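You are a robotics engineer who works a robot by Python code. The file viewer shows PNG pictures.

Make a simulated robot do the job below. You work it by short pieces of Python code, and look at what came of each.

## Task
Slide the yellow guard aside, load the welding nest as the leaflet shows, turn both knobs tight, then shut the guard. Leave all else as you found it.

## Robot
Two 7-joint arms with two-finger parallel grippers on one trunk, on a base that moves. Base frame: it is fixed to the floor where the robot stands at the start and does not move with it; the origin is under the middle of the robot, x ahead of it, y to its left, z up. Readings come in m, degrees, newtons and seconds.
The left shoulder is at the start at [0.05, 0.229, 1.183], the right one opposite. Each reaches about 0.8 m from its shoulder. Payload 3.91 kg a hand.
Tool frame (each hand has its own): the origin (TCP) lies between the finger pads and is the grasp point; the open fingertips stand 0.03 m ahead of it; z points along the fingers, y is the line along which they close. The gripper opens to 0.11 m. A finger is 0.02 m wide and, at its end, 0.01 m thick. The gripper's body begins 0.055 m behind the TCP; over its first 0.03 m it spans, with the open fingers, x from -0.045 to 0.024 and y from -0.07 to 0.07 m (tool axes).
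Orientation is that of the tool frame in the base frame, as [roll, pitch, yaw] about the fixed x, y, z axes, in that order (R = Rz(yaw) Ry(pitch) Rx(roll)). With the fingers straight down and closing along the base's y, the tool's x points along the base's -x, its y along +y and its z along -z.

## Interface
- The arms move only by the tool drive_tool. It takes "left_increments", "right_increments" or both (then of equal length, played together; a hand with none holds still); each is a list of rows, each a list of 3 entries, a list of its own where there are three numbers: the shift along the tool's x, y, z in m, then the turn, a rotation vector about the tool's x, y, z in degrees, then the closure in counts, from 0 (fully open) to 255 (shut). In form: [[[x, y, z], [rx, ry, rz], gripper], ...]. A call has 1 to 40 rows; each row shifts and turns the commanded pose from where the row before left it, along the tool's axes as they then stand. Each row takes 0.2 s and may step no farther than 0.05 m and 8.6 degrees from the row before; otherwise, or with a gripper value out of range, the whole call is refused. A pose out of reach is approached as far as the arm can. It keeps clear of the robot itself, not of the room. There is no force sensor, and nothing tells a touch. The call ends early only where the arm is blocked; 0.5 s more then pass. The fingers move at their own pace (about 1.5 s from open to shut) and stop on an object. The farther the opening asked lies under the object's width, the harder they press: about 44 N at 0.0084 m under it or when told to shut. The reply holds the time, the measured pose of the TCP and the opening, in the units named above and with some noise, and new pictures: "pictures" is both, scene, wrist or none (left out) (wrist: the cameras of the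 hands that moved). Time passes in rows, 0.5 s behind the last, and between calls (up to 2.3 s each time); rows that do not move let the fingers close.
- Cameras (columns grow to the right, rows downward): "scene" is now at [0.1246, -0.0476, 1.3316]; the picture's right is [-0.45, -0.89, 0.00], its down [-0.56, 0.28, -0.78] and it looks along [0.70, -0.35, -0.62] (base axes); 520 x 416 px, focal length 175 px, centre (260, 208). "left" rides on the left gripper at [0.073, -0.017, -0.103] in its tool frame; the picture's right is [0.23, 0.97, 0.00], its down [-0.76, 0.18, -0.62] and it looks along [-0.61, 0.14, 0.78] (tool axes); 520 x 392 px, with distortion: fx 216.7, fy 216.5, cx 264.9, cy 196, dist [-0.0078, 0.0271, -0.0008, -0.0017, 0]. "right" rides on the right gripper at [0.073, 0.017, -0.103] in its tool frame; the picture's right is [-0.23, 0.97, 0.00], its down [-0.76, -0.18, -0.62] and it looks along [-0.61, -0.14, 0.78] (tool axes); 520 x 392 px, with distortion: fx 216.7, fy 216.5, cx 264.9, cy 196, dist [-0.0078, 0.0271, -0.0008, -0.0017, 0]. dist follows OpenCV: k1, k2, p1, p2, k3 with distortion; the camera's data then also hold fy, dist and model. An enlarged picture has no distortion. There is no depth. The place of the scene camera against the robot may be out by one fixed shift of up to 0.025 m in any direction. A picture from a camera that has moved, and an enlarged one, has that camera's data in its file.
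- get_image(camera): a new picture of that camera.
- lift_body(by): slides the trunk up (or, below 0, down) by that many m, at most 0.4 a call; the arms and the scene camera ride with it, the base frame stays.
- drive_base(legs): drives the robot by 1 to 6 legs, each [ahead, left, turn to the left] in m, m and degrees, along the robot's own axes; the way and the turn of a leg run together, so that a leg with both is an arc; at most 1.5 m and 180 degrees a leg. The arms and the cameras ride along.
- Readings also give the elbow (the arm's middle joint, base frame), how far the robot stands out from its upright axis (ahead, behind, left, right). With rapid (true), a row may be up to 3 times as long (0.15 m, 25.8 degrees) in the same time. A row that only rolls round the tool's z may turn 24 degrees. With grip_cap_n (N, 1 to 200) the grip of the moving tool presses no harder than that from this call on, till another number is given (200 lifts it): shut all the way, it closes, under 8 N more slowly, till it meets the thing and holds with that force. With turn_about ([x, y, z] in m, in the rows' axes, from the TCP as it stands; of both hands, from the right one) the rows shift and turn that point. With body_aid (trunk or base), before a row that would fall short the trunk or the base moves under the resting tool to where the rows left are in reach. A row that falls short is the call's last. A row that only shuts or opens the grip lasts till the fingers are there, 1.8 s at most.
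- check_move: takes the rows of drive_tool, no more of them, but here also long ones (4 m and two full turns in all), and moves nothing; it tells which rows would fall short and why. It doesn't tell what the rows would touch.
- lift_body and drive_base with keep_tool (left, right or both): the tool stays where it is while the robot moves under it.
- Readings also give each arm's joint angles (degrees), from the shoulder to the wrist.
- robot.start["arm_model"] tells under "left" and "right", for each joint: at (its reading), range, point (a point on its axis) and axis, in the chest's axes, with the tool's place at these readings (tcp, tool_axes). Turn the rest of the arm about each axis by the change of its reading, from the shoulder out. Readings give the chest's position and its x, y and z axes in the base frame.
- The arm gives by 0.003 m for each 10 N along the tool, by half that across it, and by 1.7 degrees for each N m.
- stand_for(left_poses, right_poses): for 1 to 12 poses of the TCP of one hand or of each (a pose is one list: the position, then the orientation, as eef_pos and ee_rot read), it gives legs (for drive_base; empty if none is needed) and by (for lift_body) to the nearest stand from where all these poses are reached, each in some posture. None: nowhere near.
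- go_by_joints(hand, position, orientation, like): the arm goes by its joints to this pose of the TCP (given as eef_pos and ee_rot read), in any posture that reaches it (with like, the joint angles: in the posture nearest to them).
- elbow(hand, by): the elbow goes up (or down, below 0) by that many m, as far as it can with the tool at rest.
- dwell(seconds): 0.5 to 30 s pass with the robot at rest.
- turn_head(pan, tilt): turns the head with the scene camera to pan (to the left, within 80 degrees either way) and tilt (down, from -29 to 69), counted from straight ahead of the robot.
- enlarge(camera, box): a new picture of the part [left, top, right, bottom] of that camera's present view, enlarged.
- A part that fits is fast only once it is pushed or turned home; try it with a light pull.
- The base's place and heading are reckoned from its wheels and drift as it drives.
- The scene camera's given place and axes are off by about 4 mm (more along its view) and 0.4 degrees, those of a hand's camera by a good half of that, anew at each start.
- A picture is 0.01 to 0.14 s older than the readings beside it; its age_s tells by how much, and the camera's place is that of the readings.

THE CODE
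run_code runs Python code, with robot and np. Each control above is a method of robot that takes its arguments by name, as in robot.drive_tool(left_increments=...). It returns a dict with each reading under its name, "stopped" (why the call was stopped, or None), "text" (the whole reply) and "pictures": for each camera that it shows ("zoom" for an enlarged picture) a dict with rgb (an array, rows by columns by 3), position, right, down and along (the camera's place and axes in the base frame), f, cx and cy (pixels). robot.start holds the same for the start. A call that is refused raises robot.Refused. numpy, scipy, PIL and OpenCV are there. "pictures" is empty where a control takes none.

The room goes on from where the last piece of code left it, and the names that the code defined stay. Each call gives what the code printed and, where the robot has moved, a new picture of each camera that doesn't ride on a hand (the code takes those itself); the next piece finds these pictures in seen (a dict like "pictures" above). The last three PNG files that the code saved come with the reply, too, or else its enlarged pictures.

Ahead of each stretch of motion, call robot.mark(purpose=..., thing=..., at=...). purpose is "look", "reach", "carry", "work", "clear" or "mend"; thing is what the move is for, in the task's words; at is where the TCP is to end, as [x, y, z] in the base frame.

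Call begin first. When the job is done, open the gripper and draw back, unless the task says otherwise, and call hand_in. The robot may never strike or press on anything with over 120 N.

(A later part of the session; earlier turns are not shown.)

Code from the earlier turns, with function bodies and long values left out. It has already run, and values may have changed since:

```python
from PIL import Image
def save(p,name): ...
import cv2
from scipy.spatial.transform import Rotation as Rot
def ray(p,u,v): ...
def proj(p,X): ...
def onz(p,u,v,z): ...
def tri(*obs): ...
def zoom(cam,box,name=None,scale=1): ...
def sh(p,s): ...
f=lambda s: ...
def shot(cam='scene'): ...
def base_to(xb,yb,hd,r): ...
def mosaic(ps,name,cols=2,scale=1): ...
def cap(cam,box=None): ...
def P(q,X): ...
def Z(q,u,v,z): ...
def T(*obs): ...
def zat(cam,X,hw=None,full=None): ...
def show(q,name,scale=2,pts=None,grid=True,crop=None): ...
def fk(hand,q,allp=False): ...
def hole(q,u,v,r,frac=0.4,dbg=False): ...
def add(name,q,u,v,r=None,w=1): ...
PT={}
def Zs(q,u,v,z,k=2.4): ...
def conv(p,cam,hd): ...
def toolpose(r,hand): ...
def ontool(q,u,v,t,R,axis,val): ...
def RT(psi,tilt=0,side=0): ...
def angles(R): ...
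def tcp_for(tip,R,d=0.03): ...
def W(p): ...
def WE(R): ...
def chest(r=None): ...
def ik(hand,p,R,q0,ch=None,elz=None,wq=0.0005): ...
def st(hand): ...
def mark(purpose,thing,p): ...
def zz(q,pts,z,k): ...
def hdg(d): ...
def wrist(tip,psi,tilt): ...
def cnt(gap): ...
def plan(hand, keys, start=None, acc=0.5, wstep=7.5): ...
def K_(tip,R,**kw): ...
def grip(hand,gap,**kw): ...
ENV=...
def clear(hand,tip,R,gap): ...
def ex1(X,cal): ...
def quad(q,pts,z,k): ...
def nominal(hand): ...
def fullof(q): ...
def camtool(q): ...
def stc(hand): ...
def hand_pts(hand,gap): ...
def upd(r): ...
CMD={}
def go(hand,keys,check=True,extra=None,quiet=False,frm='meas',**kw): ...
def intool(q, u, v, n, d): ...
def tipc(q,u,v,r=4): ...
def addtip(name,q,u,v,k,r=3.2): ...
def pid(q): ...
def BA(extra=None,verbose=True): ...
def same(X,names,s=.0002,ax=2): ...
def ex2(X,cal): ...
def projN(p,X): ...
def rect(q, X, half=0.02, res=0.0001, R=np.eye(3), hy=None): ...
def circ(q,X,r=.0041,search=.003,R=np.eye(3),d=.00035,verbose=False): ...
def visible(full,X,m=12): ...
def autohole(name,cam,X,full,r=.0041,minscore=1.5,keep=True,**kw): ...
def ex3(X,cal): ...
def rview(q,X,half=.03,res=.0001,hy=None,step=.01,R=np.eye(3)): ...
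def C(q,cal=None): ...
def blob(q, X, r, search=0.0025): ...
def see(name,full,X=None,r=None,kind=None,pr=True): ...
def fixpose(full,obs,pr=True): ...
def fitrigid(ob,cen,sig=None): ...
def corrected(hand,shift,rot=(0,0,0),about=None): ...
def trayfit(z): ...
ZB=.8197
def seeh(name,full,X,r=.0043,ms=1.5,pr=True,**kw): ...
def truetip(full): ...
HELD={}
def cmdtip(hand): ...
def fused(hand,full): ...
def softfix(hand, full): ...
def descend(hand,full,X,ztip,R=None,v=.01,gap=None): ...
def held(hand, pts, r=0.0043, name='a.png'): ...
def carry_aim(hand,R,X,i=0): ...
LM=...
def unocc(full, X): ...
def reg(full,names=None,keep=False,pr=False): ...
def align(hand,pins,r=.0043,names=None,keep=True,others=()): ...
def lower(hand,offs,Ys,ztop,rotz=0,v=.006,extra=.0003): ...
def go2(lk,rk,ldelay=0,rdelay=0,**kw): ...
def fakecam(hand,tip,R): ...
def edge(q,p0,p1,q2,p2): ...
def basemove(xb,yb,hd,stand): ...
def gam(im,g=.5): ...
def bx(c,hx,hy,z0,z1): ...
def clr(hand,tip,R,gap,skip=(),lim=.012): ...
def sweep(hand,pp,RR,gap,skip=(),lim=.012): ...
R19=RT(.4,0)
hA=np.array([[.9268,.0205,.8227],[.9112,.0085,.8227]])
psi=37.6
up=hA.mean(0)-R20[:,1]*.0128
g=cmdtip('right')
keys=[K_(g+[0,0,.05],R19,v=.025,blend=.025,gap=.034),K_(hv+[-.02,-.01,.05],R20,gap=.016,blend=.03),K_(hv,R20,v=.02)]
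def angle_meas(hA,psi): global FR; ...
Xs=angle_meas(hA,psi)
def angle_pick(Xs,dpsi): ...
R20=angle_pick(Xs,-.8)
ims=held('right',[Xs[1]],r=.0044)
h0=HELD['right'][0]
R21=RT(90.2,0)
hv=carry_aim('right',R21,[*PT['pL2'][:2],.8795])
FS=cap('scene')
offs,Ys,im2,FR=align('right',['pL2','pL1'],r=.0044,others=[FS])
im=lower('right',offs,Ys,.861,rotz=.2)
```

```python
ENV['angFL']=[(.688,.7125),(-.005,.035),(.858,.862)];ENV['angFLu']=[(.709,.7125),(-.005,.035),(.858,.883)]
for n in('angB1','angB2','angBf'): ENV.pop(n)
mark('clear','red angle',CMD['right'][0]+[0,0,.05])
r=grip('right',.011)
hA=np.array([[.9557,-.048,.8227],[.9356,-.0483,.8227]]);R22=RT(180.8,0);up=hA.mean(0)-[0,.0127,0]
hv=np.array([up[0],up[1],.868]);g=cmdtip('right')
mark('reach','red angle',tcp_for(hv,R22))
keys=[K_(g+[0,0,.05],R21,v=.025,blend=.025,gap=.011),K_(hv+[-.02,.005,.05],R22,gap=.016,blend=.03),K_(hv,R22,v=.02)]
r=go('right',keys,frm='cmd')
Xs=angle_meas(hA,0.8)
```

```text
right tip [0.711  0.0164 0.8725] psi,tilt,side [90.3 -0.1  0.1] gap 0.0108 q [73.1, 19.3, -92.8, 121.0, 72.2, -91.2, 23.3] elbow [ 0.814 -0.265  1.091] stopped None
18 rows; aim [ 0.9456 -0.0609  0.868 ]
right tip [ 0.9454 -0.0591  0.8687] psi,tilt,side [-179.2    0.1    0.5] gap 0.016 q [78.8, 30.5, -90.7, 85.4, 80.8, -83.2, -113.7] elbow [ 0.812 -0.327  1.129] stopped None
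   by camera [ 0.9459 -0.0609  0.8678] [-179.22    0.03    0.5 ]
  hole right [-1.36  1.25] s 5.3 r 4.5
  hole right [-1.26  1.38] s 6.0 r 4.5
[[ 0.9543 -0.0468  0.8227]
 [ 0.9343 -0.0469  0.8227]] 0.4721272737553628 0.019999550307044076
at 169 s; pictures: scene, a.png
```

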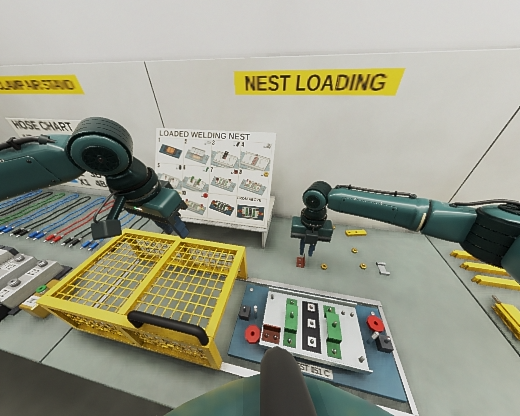

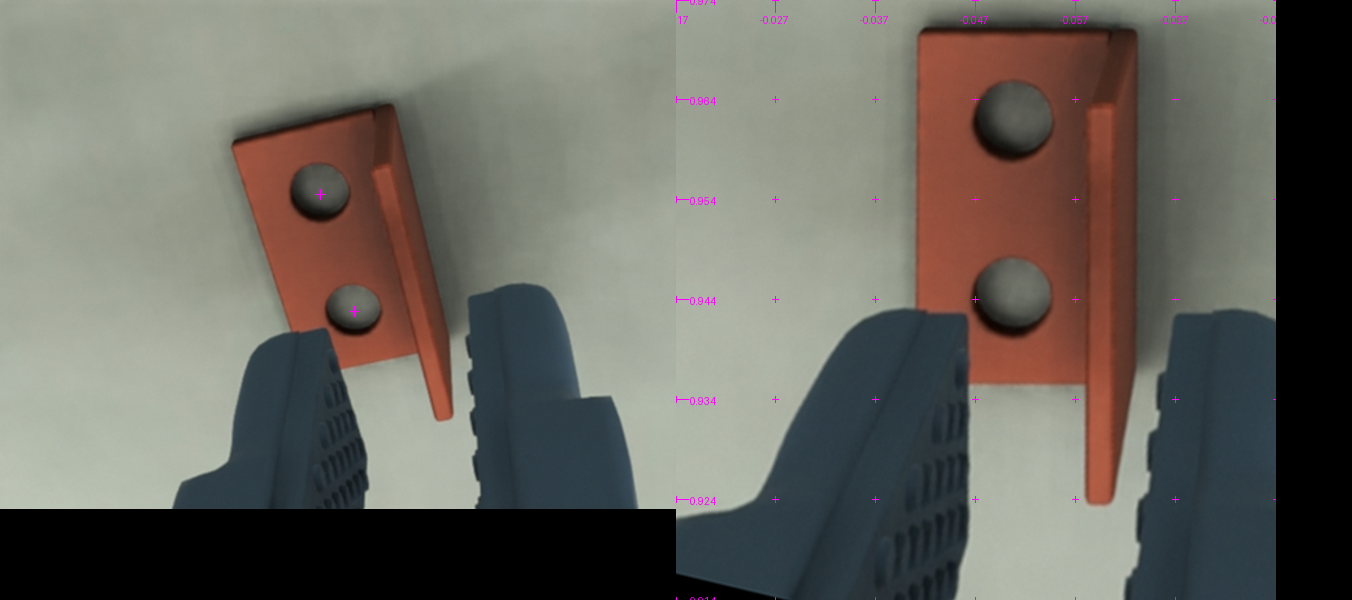

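```python
R22=angle_pick(Xs,-.3)
ims=held('right',[Xs[0]],r=.0044);h0=HELD['right'][0]
HELD['right']=np.array([h0,h0+[-.02,0,0]])
R23=RT(90.4,0);hv=carry_aim('right',R23,[*PT['pR1'][:2],.8795])
print(clr('right',hv-[0,0,.0185],R23,.012))
mark('carry','red angle',tcp_for(hv-[0,0,.0185],R23))
r=go('right',[K_(cmdtip('right')+[0,0,.085],R22,v=.025,blend=.035),K_(hv+[0,0,.04],R23,blend=.02),K_(hv,R23,v=.015)],frm='cmd')
offs,Ys,im2,FR=align('right',['pR1'],r=.0044)
mosaic(ims+im2+[show(FR,None,1)],'a.png',3,.9)
```

```text
4 rows; aim [ 0.9445 -0.0609  0.834 ]
right tip [ 0.9442 -0.0607  0.8346] psi,tilt,side [-179.6    0.1    0.3] gap 0.016 q [75.4, 29.6, -91.8, 83.2, 78.3, -80.0, -113.7] elbow [ 0.811 -0.319  1.111] stopped None
   by camera [ 0.9443 -0.059   0.8338] [-179.85   -0.01    0.37]
right tip [ 0.9453 -0.06    0.8344] psi,tilt,side [-179.6    0.1    0.3] gap 0.0019 q [75.4, 29.6, -91.7, 83.2, 78.3, -80.0, -113.8] elbow [ 0.809 -0.319  1.112] stopped None
  held right [-0.09  0.12] s 4.9 r 4.5
in tool (from tip) mm [[  9.5447 -13.3998  11.2918]]
{'pR1': 0.003, 'pR2': 0.003}
19 rows; aim [ 0.7697 -0.1617  0.8908]
right tip [ 0.7694 -0.1612  0.892 ] psi,tilt,side [90.3 -0.3  0.1] gap 0.0019 q [74.6, 58.9, -89.5, 133.9, 75.5, -86.7, -3.2] elbow [ 0.736 -0.457  1.137] stopped None
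   by camera [ 0.7699 -0.1615  0.8917] [90.15 -0.3   0.26]
['rF', 'nR', 'rM', 'studR', 'heelR'] fix right [ 0.34 -1.19 -0.4  -0.61  0.35  0.92] res [0.11 0.31 0.31 0.23 0.18]
true tip [ 0.7701 -0.1627  0.8913] [90.2  -0.34  0.28] aim [ 0.7697 -0.1617  0.8908]
  pR1 right [-0.17 -0.18] s 4.3 r 4.3
   pR1 offset mm [ 0.14 -1.3 ] top z 0.88
at 176 s; pictures: scene, a.png
```

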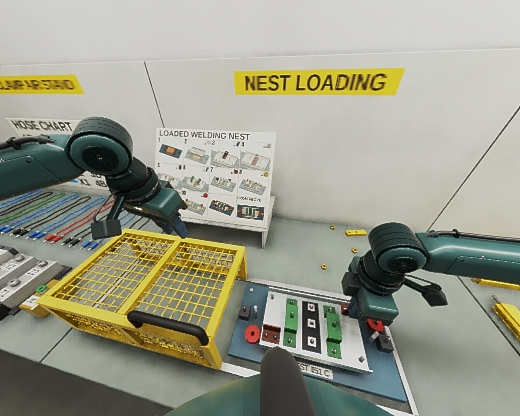

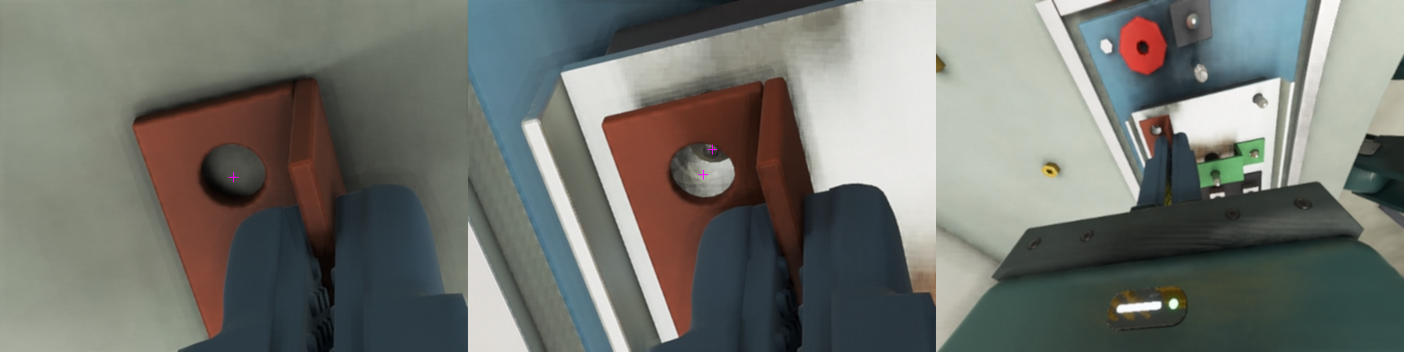

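```python
im=lower('right',offs,Ys,.861)
FS=cap('scene');reg(FS)
BR={'b3':[.9405,-.1265],'b4':[.9655,-.251],'b2':PT['brass2'][:2],'b1':PT['brass1'][:2]}
mosaic([rview(zat('scene',[*v,.8277],full=FS),np.round([*v,.8277],4),.018,.00006) for v in BR.values()],'b.png',2)
mosaic([im],'a.png',1,1.5)
```

```text
4 rows; aim [ 0.7695 -0.1604  0.8715]
right tip [ 0.7706 -0.1598  0.8724] psi,tilt,side [90.3 -0.3  0.1] gap 0.0019 q [72.2, 58.1, -91.0, 132.7, 72.2, -84.9, -3.1] elbow [ 0.736 -0.453  1.128] stopped None
   by camera [ 0.7684 -0.1591  0.8729] [90.26 -0.4   0.13]
['rF', 'nR', 'pR1', 'studR', 'heelR'] fix right [ 1.33 -1.74 -0.04 -0.26  0.47  0.21] res [0.08 0.27 0.28 0.26 0.25]
top now [[ 0.7831 -0.1705  0.8615]
 [ 0.783  -0.1505  0.8614]] wanted 0.861
['lF', 'rF', 'pL1', 'pL2', 'nR', 'lM', 'rM', 'nL', 'cF', 'cM', 'cB', 'boltL', 'pR2', 'lB', 'rB', 'studL', 'studR', 'heelL', 'heelR'] fix scene [-0.05 -0.16  0.    0.28 -0.7   0.02] res [0.07 0.06 0.07 0.06 0.07 0.14 0.08 0.04 0.07 0.16 0.32 0.04 0.21 0.04 0.04 0.05 0.22 0.02 0.15]
at 177 s; pictures: scene, b.png, a.png
```

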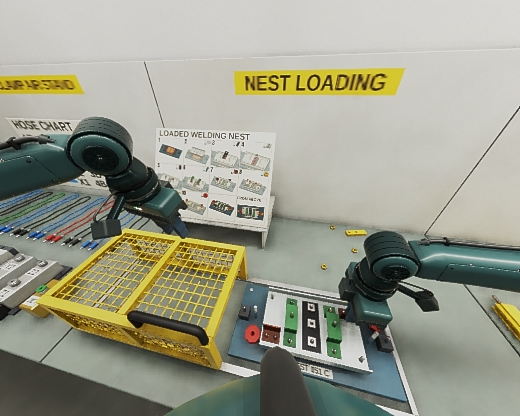

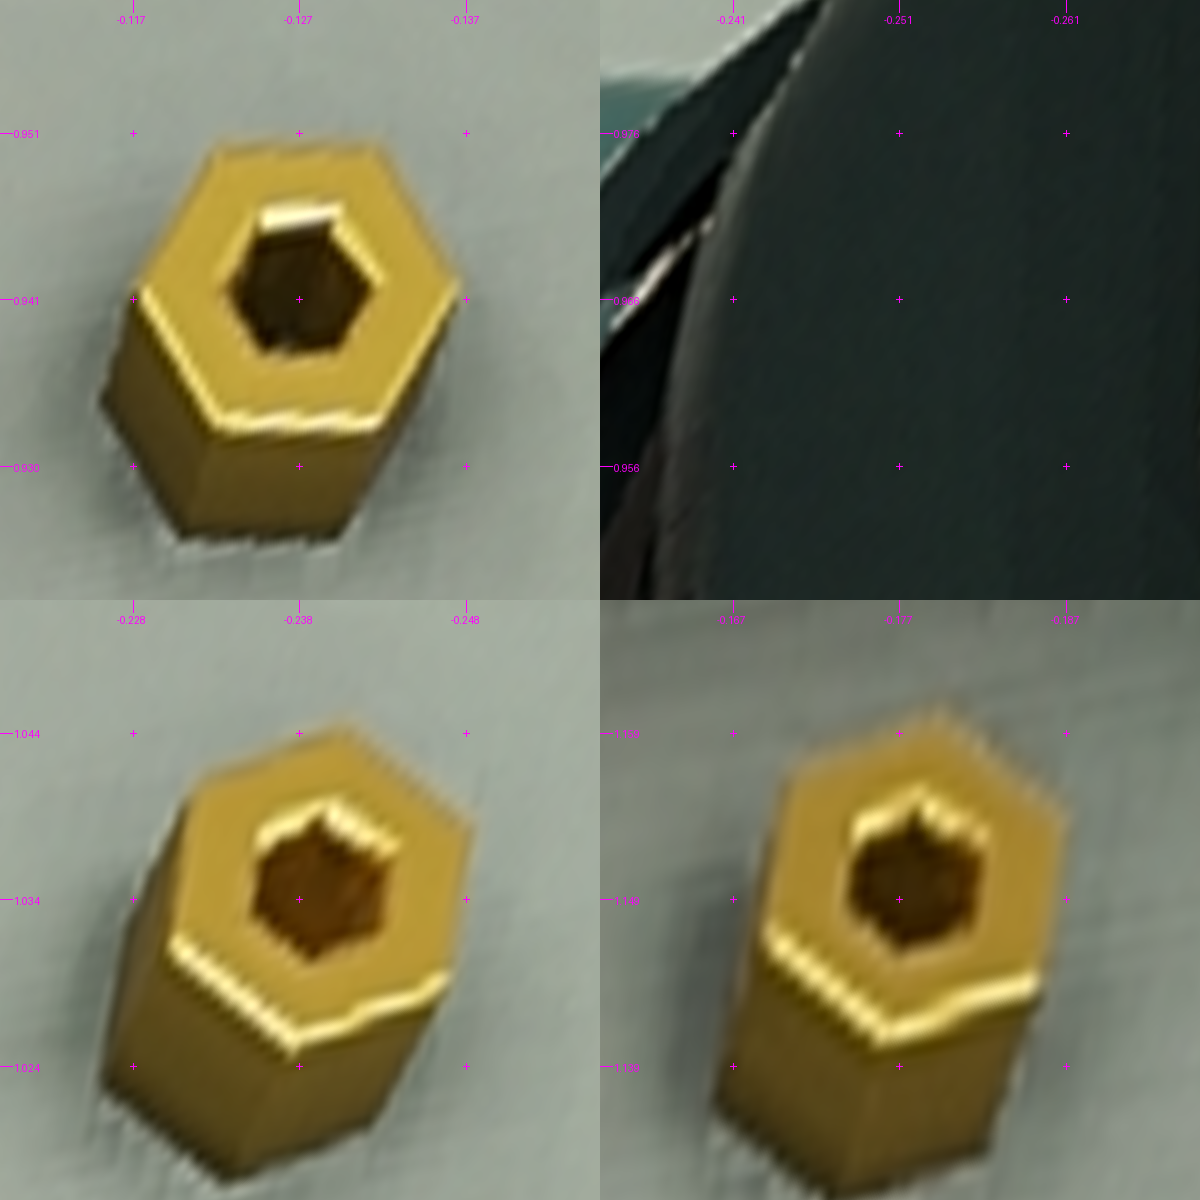

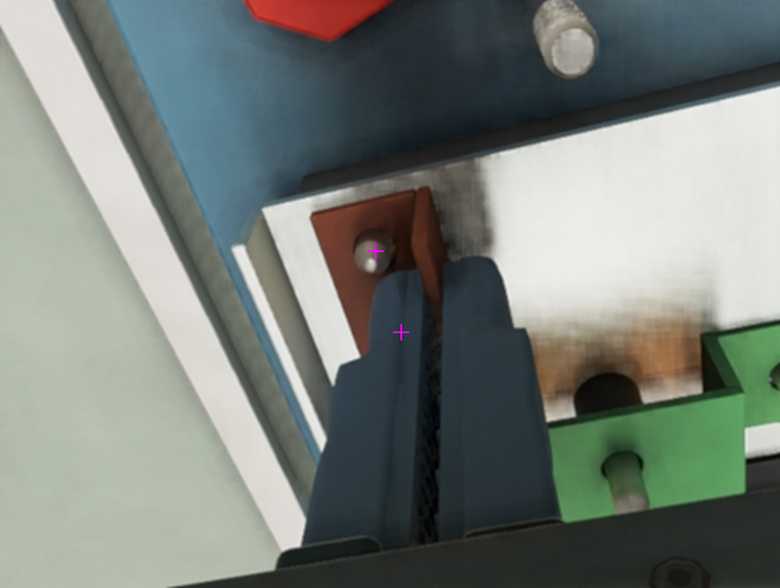

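```python
def polyfit(q,X,ang0,n=6,aout=.0081,ain=.0045,search=.003,dang=8,d=.0004,pr=True):
    # ang0: heading of a corner (deg)
    res=.0001;half=aout/np.cos(np.pi/n)+search+.002;im=cv2.GaussianBlur(rect(q,X,half,res).astype(np.float32),(0,0),1.2);c0=(im.shape[0]-1)/2
    ph=(np.arange(n)[:,None]*2*np.pi/n+np.pi/n+0*np.linspace(-1,1,9)).ravel();tt=np.tile(np.linspace(-.8,.8,9),n)*np.tan(np.pi/n)
    def score(cx,cy,a):
        def smp(ap):
            p_=ph+np.radians(a);gx=ap*(np.cos(p_)-tt*np.sin(p_));gy=ap*(np.sin(p_)+tt*np.cos(p_))
            return cv2.remap(im,(cx[:,None]-gy/res).astype(np.float32),(cy[:,None]-gx/res).astype(np.float32),cv2.INTER_LINEAR)
        on=np.concatenate([smp(aout-d)]+([smp(ain+d)] if ain else []),1);off=np.concatenate([smp(aout+d)]+([smp(ain-d)] if ain else []),1);med=np.median(on,1,keepdims=True)
        return (np.sqrt(np.linalg.norm(off-med,axis=2)+4)-np.sqrt(np.linalg.norm(on-med,axis=2)+4)).mean(1)
    g=np.arange(-search,search+1e-9,.0002)/res;cx,cy=[x.ravel()+c0 for x in np.meshgrid(g,g)];best=(-9,)
    for a in ang0+np.arange(-dang,dang+.1,2):
        s_=score(cx,cy,a)
        if s_.max()>best[0]: best=(s_.max(),a,cx[s_.argmax()],cy[s_.argmax()])
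    g=np.arange(-4,4.01,.5);cx,cy=[x.ravel() for x in np.meshgrid(g+best[2],g+best[3])];A=best[1]+np.arange(-3,3.1,.5);S_=np.array([score(cx,cy,a) for a in A])
    w=np.clip(S_-S_.max()*.95,0,None);w/=w.sum();a=(w.sum(1)*A).sum();cx,cy=(w.sum(0)*cx).sum(),(w.sum(0)*cy).sum()
    Y=np.array(X)+[(c0-cy)*res,(c0-cx)*res,0]
    if pr: print('  poly',((Y-X)*1000)[:2].round(2),'corner at',round(a,1),'s',round(float(S_.max()),1))
    return Y,a
def polypts(Y,a,n=6,ap=.0083): return [Y]+[Y+ap/np.cos(np.pi/n)*np.array([np.cos(np.radians(a+k*360/n)),np.sin(np.radians(a+k*360/n)),0]) for k in range(n)]
ZH=.8282
def hex_hover(X,psi,tilt,ggap=.011,via=None):
    global FR
    R=RT(psi,tilt);hv=np.array([X[0],X[1],.853])+RT(psi)[:,0]*.002;g=cmdtip('right')
    mark('reach','brass nut',tcp_for(hv,R))
    keys=[K_(g+[0,0,max(.045,.925-g[2])],CMD['right'][1],v=.025,blend=.025,gap=ggap)]+(via or [])+[K_(hv+[-.015,0,.06],R,gap=.026,blend=.035),K_(hv,R,v=.02)]
    r=go('right',keys,frm='cmd')
    if r is None: return None,None
    FR=cap('right');softfix('right',FR);q=zat('right',[X[0],X[1],ZH],full=FR);Y,a=polyfit(q,np.array([X[0],X[1],ZH]),psi)
    return Y,a,show(q,None,1,pts=polypts(Y,a))
ENV['angBR']=[(.769,.794),(-.182,-.141),(.858,.862)];ENV['angBRu']=[(.769,.7725),(-.182,-.141),(.858,.883)];ENV.pop('angL')
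mark('clear','red angle',CMD['right'][0]+[0,0,.05])
r=grip('right',.011)
Y,a,im=hex_hover([.9412,-.1265],30,-10);mosaic([im,show(FR,None,1)],'a.png',2,1.3)
```

```text
right tip [ 0.7715 -0.1586  0.8711] psi,tilt,side [90.3 -0.2  0.1] gap 0.0107 q [72.1, 58.1, -91.1, 132.7, 72.0, -84.8, -3.1] elbow [ 0.736 -0.453  1.128] stopped None
15 rows; aim [ 0.9395 -0.1275  0.853 ]
right tip [ 0.9399 -0.126   0.854 ] psi,tilt,side [ 29.9 -10.   -0.2] gap 0.0256 q [75.2, 35.2, -87.7, 81.7, 83.6, -91.0, 28.4] elbow [ 0.802 -0.35   1.118] stopped None
   by camera [ 0.9381 -0.1261  0.855 ] [ 29.96 -10.19  -0.07]
  poly [0.07 1.01] corner at 30.7 s 4.9
at 181 s; pictures: scene, a.png
```

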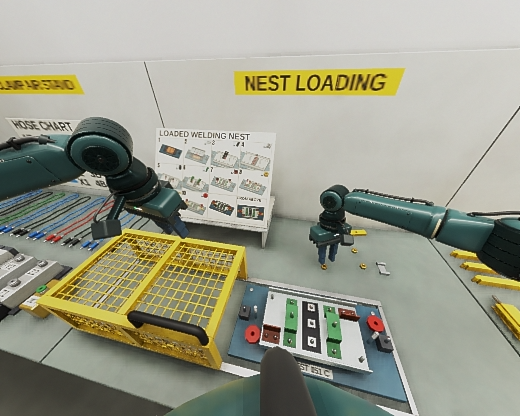

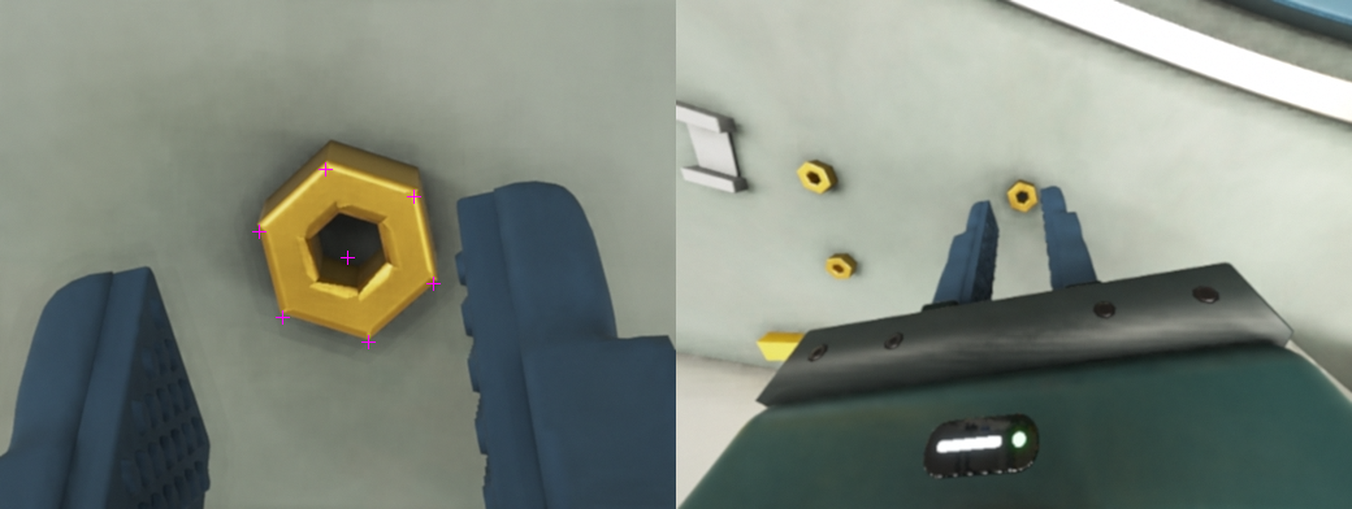

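```python
q=zat('right',Y,full=FR);Rz=Rot.from_euler('z',30.7,degrees=True).as_matrix()
Image.fromarray(rview(q,Y,.0125,.000025,step=.0025,R=Rz)).save('a.png')
for ao,ai,d in((.0081,.0045,.0004),(.0077,.0046,.0003),(.0078,.0047,.0003),(.0083,.0036,.0004)): polyfit(q,Y,30.7,aout=ao,ain=ai,d=d,search=.0015,dang=2)
```

```text
poly [ 0.01 -0.02] corner at 30.7 s 5.1
  poly [-0.47  0.  ] corner at 30.7 s 4.3
  poly [-0.48 -0.06] corner at 30.7 s 4.3
  poly [-0.65 -0.1 ] corner at 34.2 s 4.5
at 181 s; pictures: a.png
```

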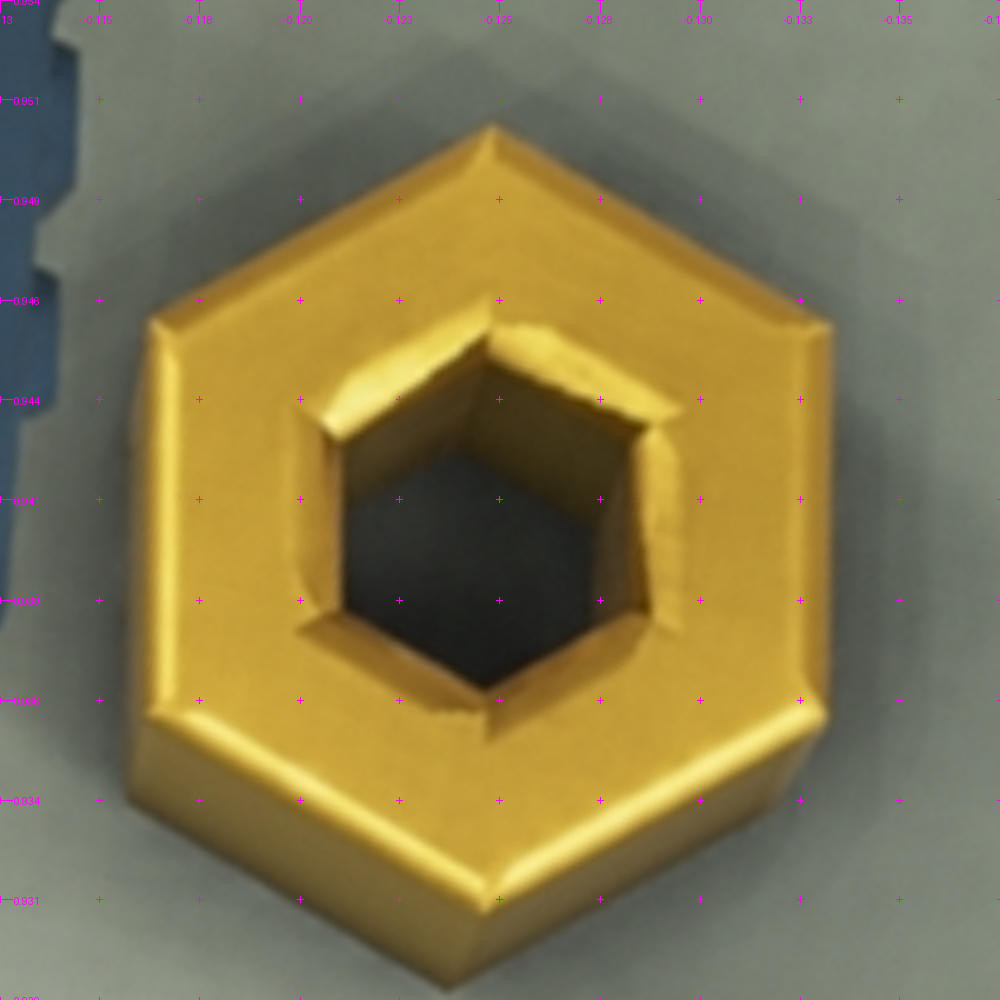

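```python
def hexfit(q,X,a,**kw): return polyfit(q,np.array(X,float),a,aout=.0078,ain=.0047,d=.0003,**kw)
def hex_pick(Y,a,psi,tilt,fwd=0):
    q=zat('right',Y,full=FR);Y,a=hexfit(q,Y,a,search=.0015,dang=4)
    p,R=corrected('right',[0,0,0],[0,0,np.radians(a-angles(truetip(FR)[1])[0])])
    descend('right',FR,Y+R[:,1]*.0007-RT(psi)[:,0]*fwd,ZB+.0009+.01*abs(np.sin(np.radians(tilt))),R=R);grip('right',0,grip_cap_n=20)
    full=cap('right');softfix('right',full);tt,Rt=truetip(full);q=zat('right',Y,full=full);Y2,a2=hexfit(q,Y,a,dang=4)
    HELD['right']=np.array([Rt.T@(Y2-tt)]);print('in tool',HELD['right']*1000);return R,show(q,None,1,pts=polypts(Y2,a2,ap=.0078))
def hex_align(pin):
    full=cap('right');reg(full,[n for n in LM if n!=pin]);tt,R=truetip(full);print('true tip',tt,angles(R).round(2),'aim',cmdtip('right'))
    X=tt+R@HELD['right'][0];q=zat('right',X,full=full);Y,a=hexfit(q,X,angles(R)[0],search=.0012,dang=4)
    print('  ',pin,'offset mm',((Y-PT[pin])[:2]*1000).round(2),'top z',round(X[2],4))
    return np.array([(Y-PT[pin])[:2]]),np.array([Y]),show(q,None,1,pts=polypts(Y,a,ap=.0078)+[PT[pin]]),full
def hex_carry(pin,Rp,R0,ztop,via=None,lift=.085):
    hv=carry_aim('right',Rp,[*PT[pin][:2],PT[pin][2]+.0085+.006]);fin=hv-[0,0,PT[pin][2]+.0145-ztop]
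    print(clr('right',fin,Rp,.023,[pin],.008));mark('carry','brass nut',tcp_for(fin,Rp))
    up=hv+[0,0,max(.02,.925-hv[2])]
    return go('right',[K_(cmdtip('right')+[-.004,0,lift],R0,v=.025,blend=.035)]+(via or [])+[K_(up,Rp,blend=.015),K_(hv,Rp,v=.015)],frm='cmd')
R0,im0=hex_pick(Y,a,30,-10)
r=hex_carry('nR',RT(.3,-10),R0,.8667)
if r:
    offs,Ys,im1,FR=hex_align('nR');mosaic([im0,im1],'a.png',2,1.3)
```

```text
poly [-0.48 -0.06] corner at 30.7 s 4.3
3 rows; aim [ 0.9408 -0.1261  0.8212]
right tip [ 0.9411 -0.1256  0.8213] psi,tilt,side [ 30.5 -10.   -0.2] gap 0.0256 q [72.2, 33.6, -88.6, 78.5, 81.4, -87.8, 26.6] elbow [ 0.799 -0.343  1.099] stopped None
   by camera [ 0.9414 -0.1245  0.821 ] [ 30.34 -10.03   0.07]
right tip [ 0.9411 -0.1255  0.8212] psi,tilt,side [30.5 -9.9 -0.2] gap 0.0188 q [72.2, 33.7, -88.6, 78.5, 81.3, -87.8, 26.6] elbow [ 0.799 -0.343  1.099] stopped None
  poly [ 0.49 -0.4 ] corner at 29.5 s 3.3
in tool [[ 1.502  -0.655  -6.9087]]
{'flF': 0.007, 'tray': -0.0}
13 rows; aim [ 0.6962 -0.1709  0.8826]
right tip [ 0.6962 -0.1692  0.8837] psi,tilt,side [  0.1 -10.   -0.2] gap 0.0188 q [69.3, 61.3, -89.0, 140.7, 80.5, -86.9, 90.9] elbow [ 0.721 -0.47   1.123] stopped None
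   by camera [ 0.6948 -0.1675  0.8835] [  0.1  -10.24  -0.03]
['lF', 'rF', 'lM', 'cF', 'cM'] fix right [ 0.03 -1.77  0.04 -0.81 -0.31 -0.25] res [0.11 0.11 0.1  0.   0.2 ]
true tip [ 0.6949 -0.1694  0.8835] [  0.08 -10.22  -0.08] aim [ 0.6962 -0.1709  0.8826]
  poly [ 0.79 -0.05] corner at 0.3 s 1.8
   nR offset mm [-0.51  1.38] top z 0.8906
at 186 s; pictures: scene, a.png
```

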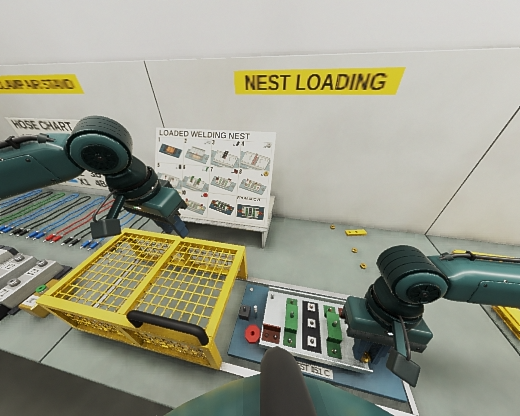

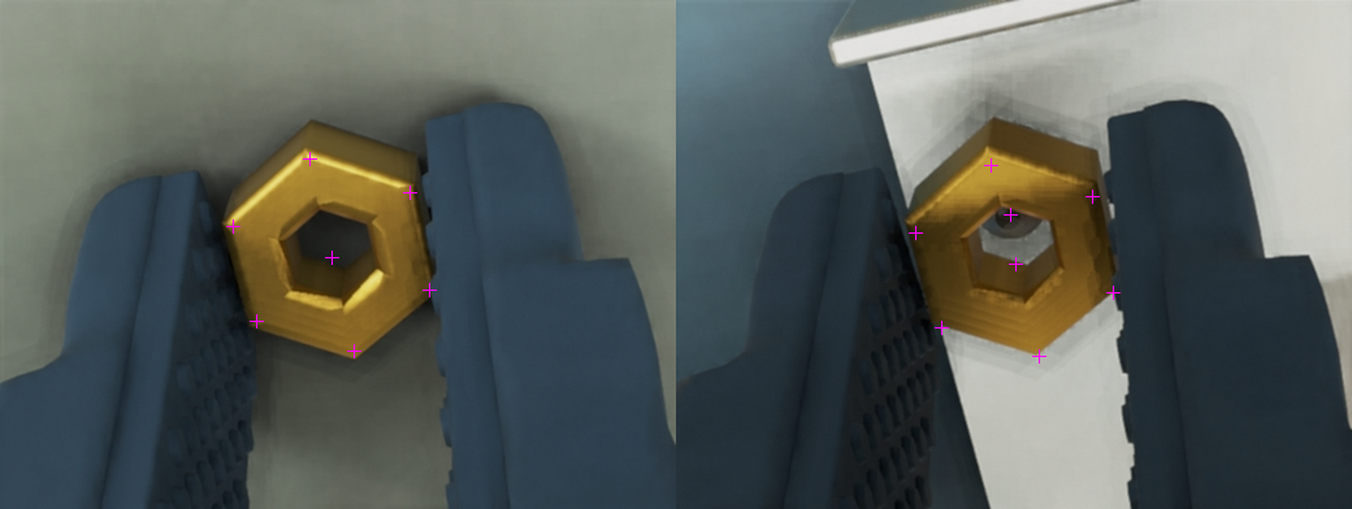

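```python
def hex_align(pin):
    full=cap('right');reg(full,[n for n in LM if n!=pin]);tt,R=truetip(full);print('true tip',tt,angles(R).round(2),'aim',cmdtip('right'))
    X=tt+R@HELD['right'][0];q=zat('right',X,full=full)
    print('  ',pin,'offset mm',((X-PT[pin])[:2]*1000).round(2),'top z',round(X[2],4))
    return np.array([(X-PT[pin])[:2]]),np.array([X]),show(q,None,1,pts=polypts(X,angles(R)[0],ap=.0078)+[PT[pin]]),full
offs,Ys,im1,FR=hex_align('nR')
im=lower('right',offs,Ys,.8672,v=.005,extra=0);mosaic([im1,im],'a.png',2,1.3)
```

```text
['lF', 'rF', 'lM', 'cF', 'cM'] fix right [ 0.03 -1.77  0.04 -0.81 -0.31 -0.24] res [0.11 0.11 0.1  0.   0.2 ]
true tip [ 0.6949 -0.1694  0.8835] [  0.08 -10.22  -0.08] aim [ 0.6962 -0.1709  0.8826]
   nR offset mm [-1.3   1.43] top z 0.8906
6 rows; aim [ 0.6975 -0.1723  0.8592]
right tip [ 0.6973 -0.1707  0.8615] psi,tilt,side [ 0.1 -9.9 -0.1] gap 0.0188 q [66.3, 61.2, -90.9, 138.9, 76.2, -84.7, 89.5] elbow [ 0.72  -0.469  1.114] stopped None
   by camera [ 0.6965 -0.1701  0.8595] [  0.14 -10.19   0.09]
['rF', 'nR', 'cF'] fix right [-0.02 -1.11  0.67 -0.49 -0.06  0.59] res [0.25 0.24 0.14]
top now [[ 0.6962 -0.1719  0.8672]] wanted 0.8672
at 188 s; pictures: scene, a.png
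```

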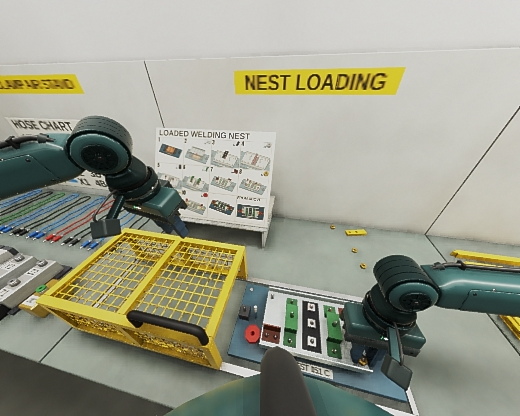

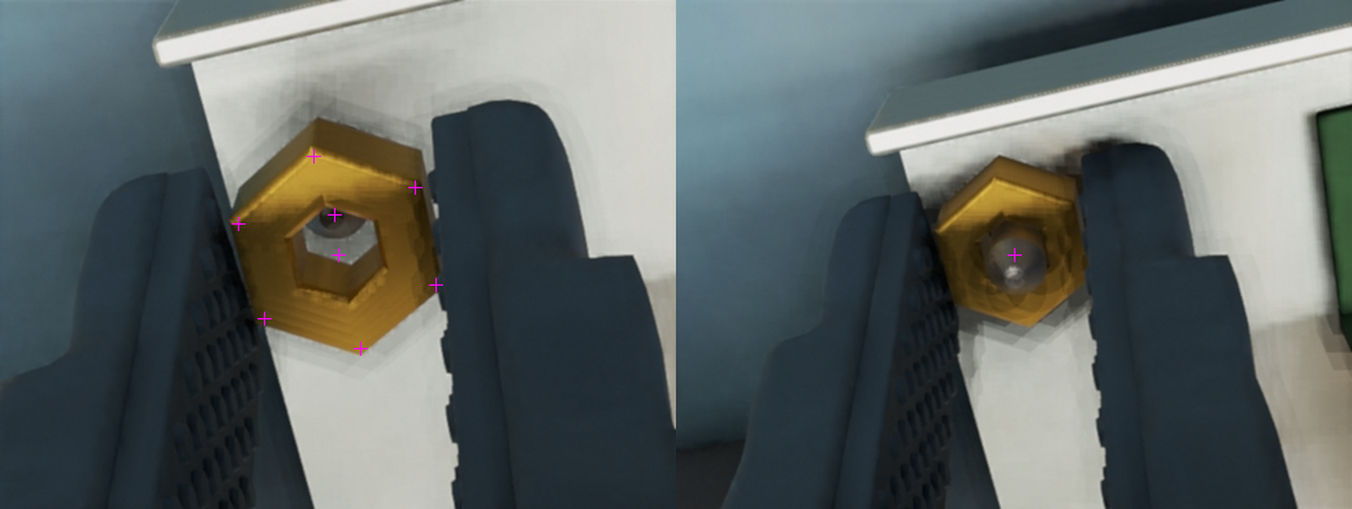

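```python
import inspect
np.set_printoptions(precision=4,suppress=True,linewidth=160)
print({k:np.round(v,4).tolist() for k,v in PT.items()})
print(LM)
print({k:np.round(v,3).tolist() for k,v in ENV.items()})
FS=cap('scene');FRr=cap('right')
Image.fromarray(FS['rgb']).resize((1040,832),Image.LANCZOS).save('a.png');Image.fromarray(FRr['rgb']).resize((1040,784),Image.LANCZOS).save('b.png')
print(FS.keys())
st('right');st('left')
```

```text
{'h1': [0.7117, -0.4745, 0.8224], 'h2': [0.6708, -0.4814, 0.8435], 'h3': [0.6292, -0.4883, 0.8226], 'nutF': [0.6003, -0.0437, 0.8282], 'sF1': [0.6275, -0.3261, 0.8313], 'sF2': [0.6107, -0.3037, 0.8313], 't1': [0.8245, -0.3757, 0.8226], 't2': [0.8244, -0.4628, 0.8226], 't3': [0.8444, -0.4628, 0.8226], 't4': [0.8756, -0.3787, 0.8226], 't5': [0.8755, -0.4208, 0.8226], 't6': [0.8754, -0.4629, 0.8226], 't7': [0.9227, -0.3848, 0.8226], 't8': [0.9227, -0.4209, 0.8226], 't9': [0.9226, -0.457, 0.8226], 'angC': [0.7218, 0.1625, 0.8446], 'boltL': [0.808, 0.0874, 0.8383], 'brass1': [1.1485, -0.1766, 0.8279], 'brass2': [1.0338, -0.2384, 0.8279], 'hatB': [1.0465, -0.1123, 0.8435], 'heelL': [0.7399, 0.087, 0.8762], 'knobL': [0.6984, 0.0569, 0.8523], 'sB2': [1.1224, -0.2366, 0.8313], 'aL1': [0.7287, 0.1782, 0.8225], 'aL2': [0.7482, 0.1821, 0.8225], 'nutL': [0.8151, 0.1868, 0.8282], 'slv2': [0.9083, 0.154, 0.8399], 'blkBL': [0.7978, 0.0353, 0.8552], 'blkFL': [0.6823, 0.0342, 0.8551], 'blkFR': [0.6837, -0.1811, 0.8552], 'boltR': [0.8096, -0.2326, 0.8383], 'cB': [0.7768, -0.0731, 0.8773], 'cF': [0.7045, -0.0733, 0.8771], 'cM': [0.7408, -0.0732, 0.8772], 'cuBL': [0.7918, -0.013, 0.8552], 'cuFL': [0.6889, -0.0137, 0.8552], 'knobR': [0.7793, -0.2265, 0.8523], 'lB': [0.7825, -0.0259, 0.869], 'lF': [0.6983, -0.0263, 0.8691], 'lM': [0.7403, -0.026, 0.8992], 'nL':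 [0.7852, 0.0252, 0.8751], 'nR': [0.696, -0.1715, 0.8751], 'pL1': [0.6981, 0.0248, 0.869], 'pL2': [0.6982, 0.0048, 0.869], 'pR1': [0.7831, -0.1712, 0.869], 'pR2': [0.7831, -0.1511, 0.869], 'rB': [0.7829, -0.12, 0.869], 'rF': [0.6987, -0.1204, 0.869], 'rM': [0.7408, -0.1203, 0.8991], 'studL': [0.7401, 0.0591, 0.8889], 'studR': [0.7413, -0.2053, 0.8889], 't10': [0.9699, -0.3788, 0.8226], 't11': [0.9698, -0.421, 0.8226], 't12': [0.9697, -0.4636, 0.822], 't13': [1.001, -0.3789, 0.8226], 't14': [1.021, -0.379, 0.8226], 't15': [1.021, -0.4664, 0.822], 'heelR': [0.7414, -0.2335, 0.8762], 'st1': [0.9362, -0.3126, 0.8326], 'st2': [0.9723, -0.3124, 0.8326], 'st3': [1.0082, -0.3122, 0.8327]}
['lF', 'rF', 'pL1', 'pL2', 'nR', 'lM', 'rM', 'nL', 'cF', 'cM', 'cB', 'boltL', 'pR1', 'pR2', 'lB', 'rB', 'studL', 'studR', 'heelL', 'heelR']
{'guard': [[0.624, 0.856], [0.11, 0.497], [0.82, 0.962]], 'handle': [[0.626, 0.645], [0.109, 0.262], [0.96, 1.012]], 'wall': [[1.178, 1.3], [-1.0, 1.0], [0.8, 2.0]], 'ledge': [[0.958, 1.18], [0.073, 0.52], [0.92, 0.935]], 'leaf': [[0.969, 1.18], [0.073, 0.52], [0.935, 0.975]], 'railB': [[0.838, 0.856], [-0.27, 0.5], [0.8, 0.828]], 'railF': [[0.625, 0.643], [-0.27, 0.5], [0.8, 0.828]], 'leaf2': [[0.99, 1.18], [0.073, 0.52], [0.975, 1.03]], 'leaf3': [[1.012, 1.18], [0.068, 0.52], [1.03, 1.2]], 'side': [[0.978, 1.18], [0.08, 0.095], [0.82, 0.92]], 'flB': [[0.803, 0.807], [-0.184, 0.038], [0.855, 0.876]], 'flF': [[0.675, 0.679], [-0.184, 0.038], [0.855, 0.876]], 'tray': [[0.676, 0.806], [-0.184, 0.038], [0.83, 0.858]], 'cF': [[0.701, 0.708], [-0.077, -0.07], [0.83, 0.877]], 'cM': [[0.737, 0.744], [-0.077, -0.07], [0.83, 0.877]], 'cB': [[0.773, 0.78], [-0.077, -0.07], [0.83, 0.877]], 'lF': [[0.695, 0.702], [-0.03, -0.023], [0.83, 0.869]], 'lM': [[0.737, 0.744],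 [-0.03, -0.023], [0.83, 0.899]], 'lB': [[0.779, 0.786], [-0.029, -0.022], [0.83, 0.869]], 'rF': [[0.695, 0.702], [-0.124, -0.117], [0.83, 0.869]], 'rM': [[0.737, 0.744], [-0.124, -0.117], [0.83, 0.899]], 'rB': [[0.779, 0.786], [-0.124, -0.117], [0.83, 0.869]], 'pL1': [[0.695, 0.702], [0.021, 0.028], [0.83, 0.869]], 'pL2': [[0.695, 0.702], [0.001, 0.008], [0.83, 0.869]], 'pR1': [[0.78, 0.787], [-0.175, -0.168], [0.83, 0.869]], 'pR2': [[0.78, 0.787], [-0.155, -0.148], [0.83, 0.869]], 'nL': [[0.782, 0.789], [0.022, 0.029], [0.83, 0.875]], 'nR': [[0.692, 0.699], [-0.175, -0.168], [0.83, 0.875]], 'studL': [[0.737, 0.744], [0.056, 0.063], [0.83, 0.889]], 'studR': [[0.738, 0.745], [-0.209, -0.202], [0.83, 0.889]], 'heelL': [[0.736, 0.743], [0.084, 0.091], [0.83, 0.876]], 'heelR': [[0.738, 0.745], [-0.237, -0.23], [0.83, 0.876]], 'nutcF': [[0.696, 0.714], [-0.082, -0.064], [0.858, 0.87]], 'nutcM': [[0.732, 0.75], [-0.082, -0.064], [0.858, 0.87]], 'nutcB': [[0.768, 0.786], [-0.082, -0.064], [0.858, 0.87]], 'slvR': [[0.732, 0.75], [-0.129, -0.111], [0.858, 0.88]], 'slvL': [[0.731, 0.749], [-0.035, -0.017], [0.858, 0.88]], 'hatL': [[0.714, 0.766], [-0.041, -0.012], [0.858, 0.882]], 'hatLf': [[0.686, 0.794], [-0.041, -0.012], [0.858, 0.862]], 'hatR': [[0.715, 0.767], [-0.135, -0.106], [0.858, 0.882]], 'hatRf': [[0.687, 0.795], [-0.135, -0.106], [0.858, 0.862]], 'angFL': [[0.688, 0.712], [-0.005, 0.035], [0.858, 0.862]], 'angFLu': [[0.709, 0.712], [-0.005, 0.035], [0.858, 0.883]], 'angBR': [[0.769, 0.794], [-0.182, -0.141], [0.858, 0.862]], 'angBRu': [[0.769, 0.772], [-0.182, -0.141], [0.858, 0.883]]}
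dict_keys(['position', 'right', 'down', 'along', 'f', 'cx', 'cy', 'age_s', 'rgb', 'cam', 'R0', 't0', 'hd', 'stand'])
right tip [ 0.6973 -0.1707  0.8615] psi,tilt,side [ 0.1 -9.9 -0.1] gap 0.0188 q [66.3, 61.2, -90.9, 138.9, 76.2, -84.7, 89.5] elbow [ 0.72  -0.469  1.114] stopped None
left tip [0.7958 0.2531 1.0407] psi,tilt,side [-8.5 15.1 -0. ] gap 0.0305 q [94.5, 58.0, -80.7, 123.0, 88.5, -89.0, 45.0] elbow [0.549 0.488 1.198] stopped None
at 188 s; pictures: a.png, b.png
```

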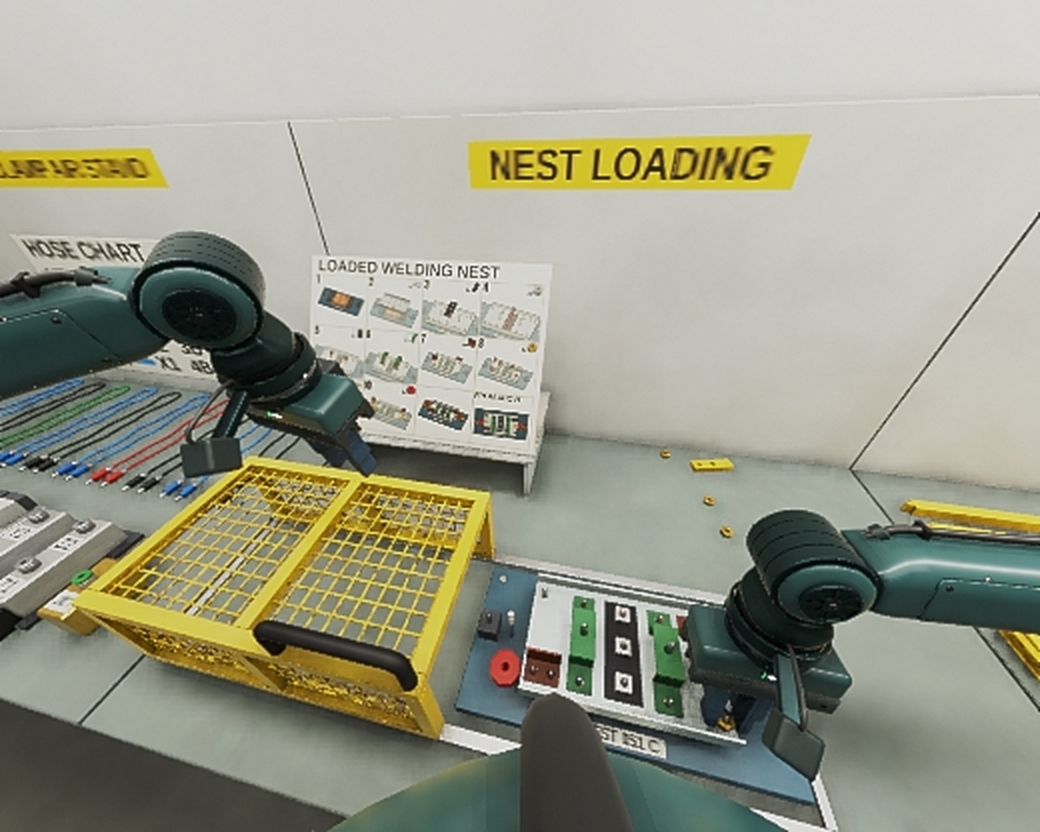

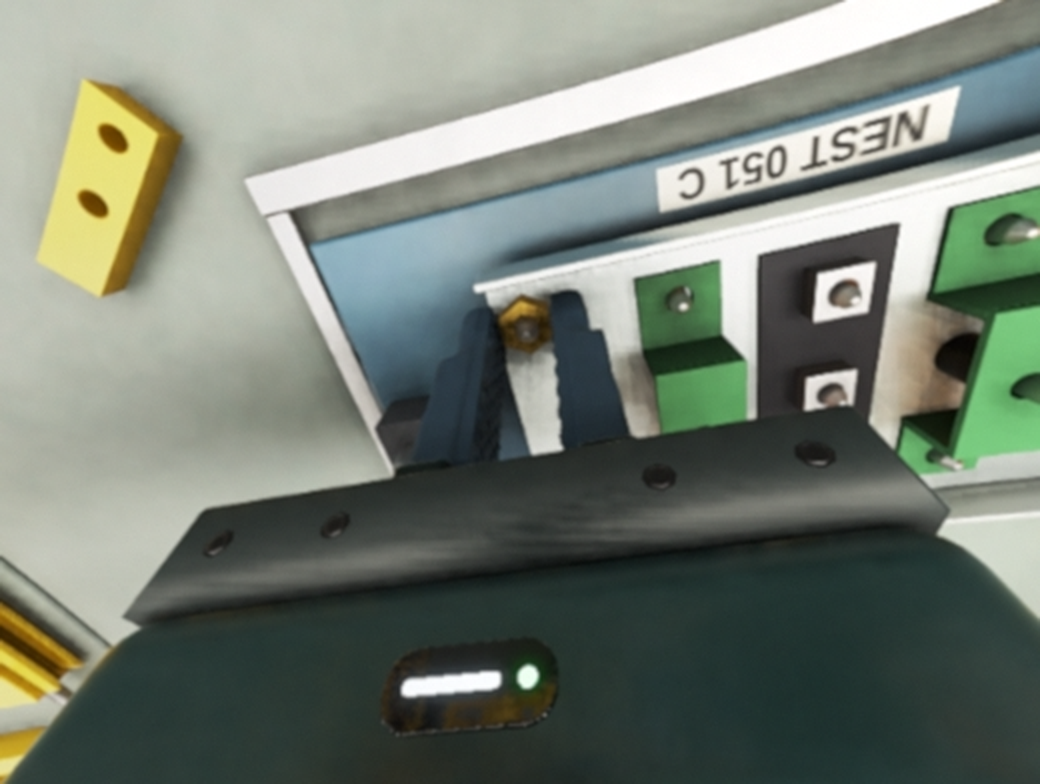

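```python
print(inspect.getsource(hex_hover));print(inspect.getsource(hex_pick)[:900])
reg(FS)
z1=cap('scene',[205,160,280,220]);z2=cap('scene',[175,175,250,235])
mosaic([z1,z2],'a.png',scale=1.5)
ims=[]
for X in ([.9655,-.251,.8279],[1.034,-.239,.8279],[1.149,-.177,.8279]):
    q=zat('scene',np.array(X),full=FS);ims.append(rview(q,np.array(X),.02,.0001))
mosaic(ims,'b.png',cols=3)
```

```text
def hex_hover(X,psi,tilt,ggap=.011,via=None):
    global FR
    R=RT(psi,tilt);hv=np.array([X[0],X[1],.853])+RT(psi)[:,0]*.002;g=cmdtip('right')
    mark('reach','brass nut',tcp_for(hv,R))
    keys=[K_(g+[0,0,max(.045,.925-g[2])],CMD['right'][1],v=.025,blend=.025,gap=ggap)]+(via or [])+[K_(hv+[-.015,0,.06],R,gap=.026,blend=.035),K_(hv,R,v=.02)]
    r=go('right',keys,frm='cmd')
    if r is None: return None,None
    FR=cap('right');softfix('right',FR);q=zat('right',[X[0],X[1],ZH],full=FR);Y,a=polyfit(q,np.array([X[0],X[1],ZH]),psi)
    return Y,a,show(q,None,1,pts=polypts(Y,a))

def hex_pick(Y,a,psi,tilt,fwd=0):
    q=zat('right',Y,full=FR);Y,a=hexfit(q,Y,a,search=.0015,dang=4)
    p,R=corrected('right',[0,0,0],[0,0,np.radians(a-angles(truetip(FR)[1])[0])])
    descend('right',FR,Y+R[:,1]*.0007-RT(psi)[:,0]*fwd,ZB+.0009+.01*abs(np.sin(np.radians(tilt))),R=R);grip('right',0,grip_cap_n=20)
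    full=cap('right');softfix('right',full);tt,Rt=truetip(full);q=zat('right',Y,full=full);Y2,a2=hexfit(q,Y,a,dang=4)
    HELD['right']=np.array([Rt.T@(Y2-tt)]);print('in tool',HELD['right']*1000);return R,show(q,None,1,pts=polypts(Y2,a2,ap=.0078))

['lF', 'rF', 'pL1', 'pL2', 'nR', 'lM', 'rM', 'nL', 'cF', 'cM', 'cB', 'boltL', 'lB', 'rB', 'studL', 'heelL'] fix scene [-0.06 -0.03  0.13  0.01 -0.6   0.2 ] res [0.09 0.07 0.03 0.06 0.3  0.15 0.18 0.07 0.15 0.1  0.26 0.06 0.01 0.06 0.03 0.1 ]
at 188 s; pictures: a.png, b.png
```

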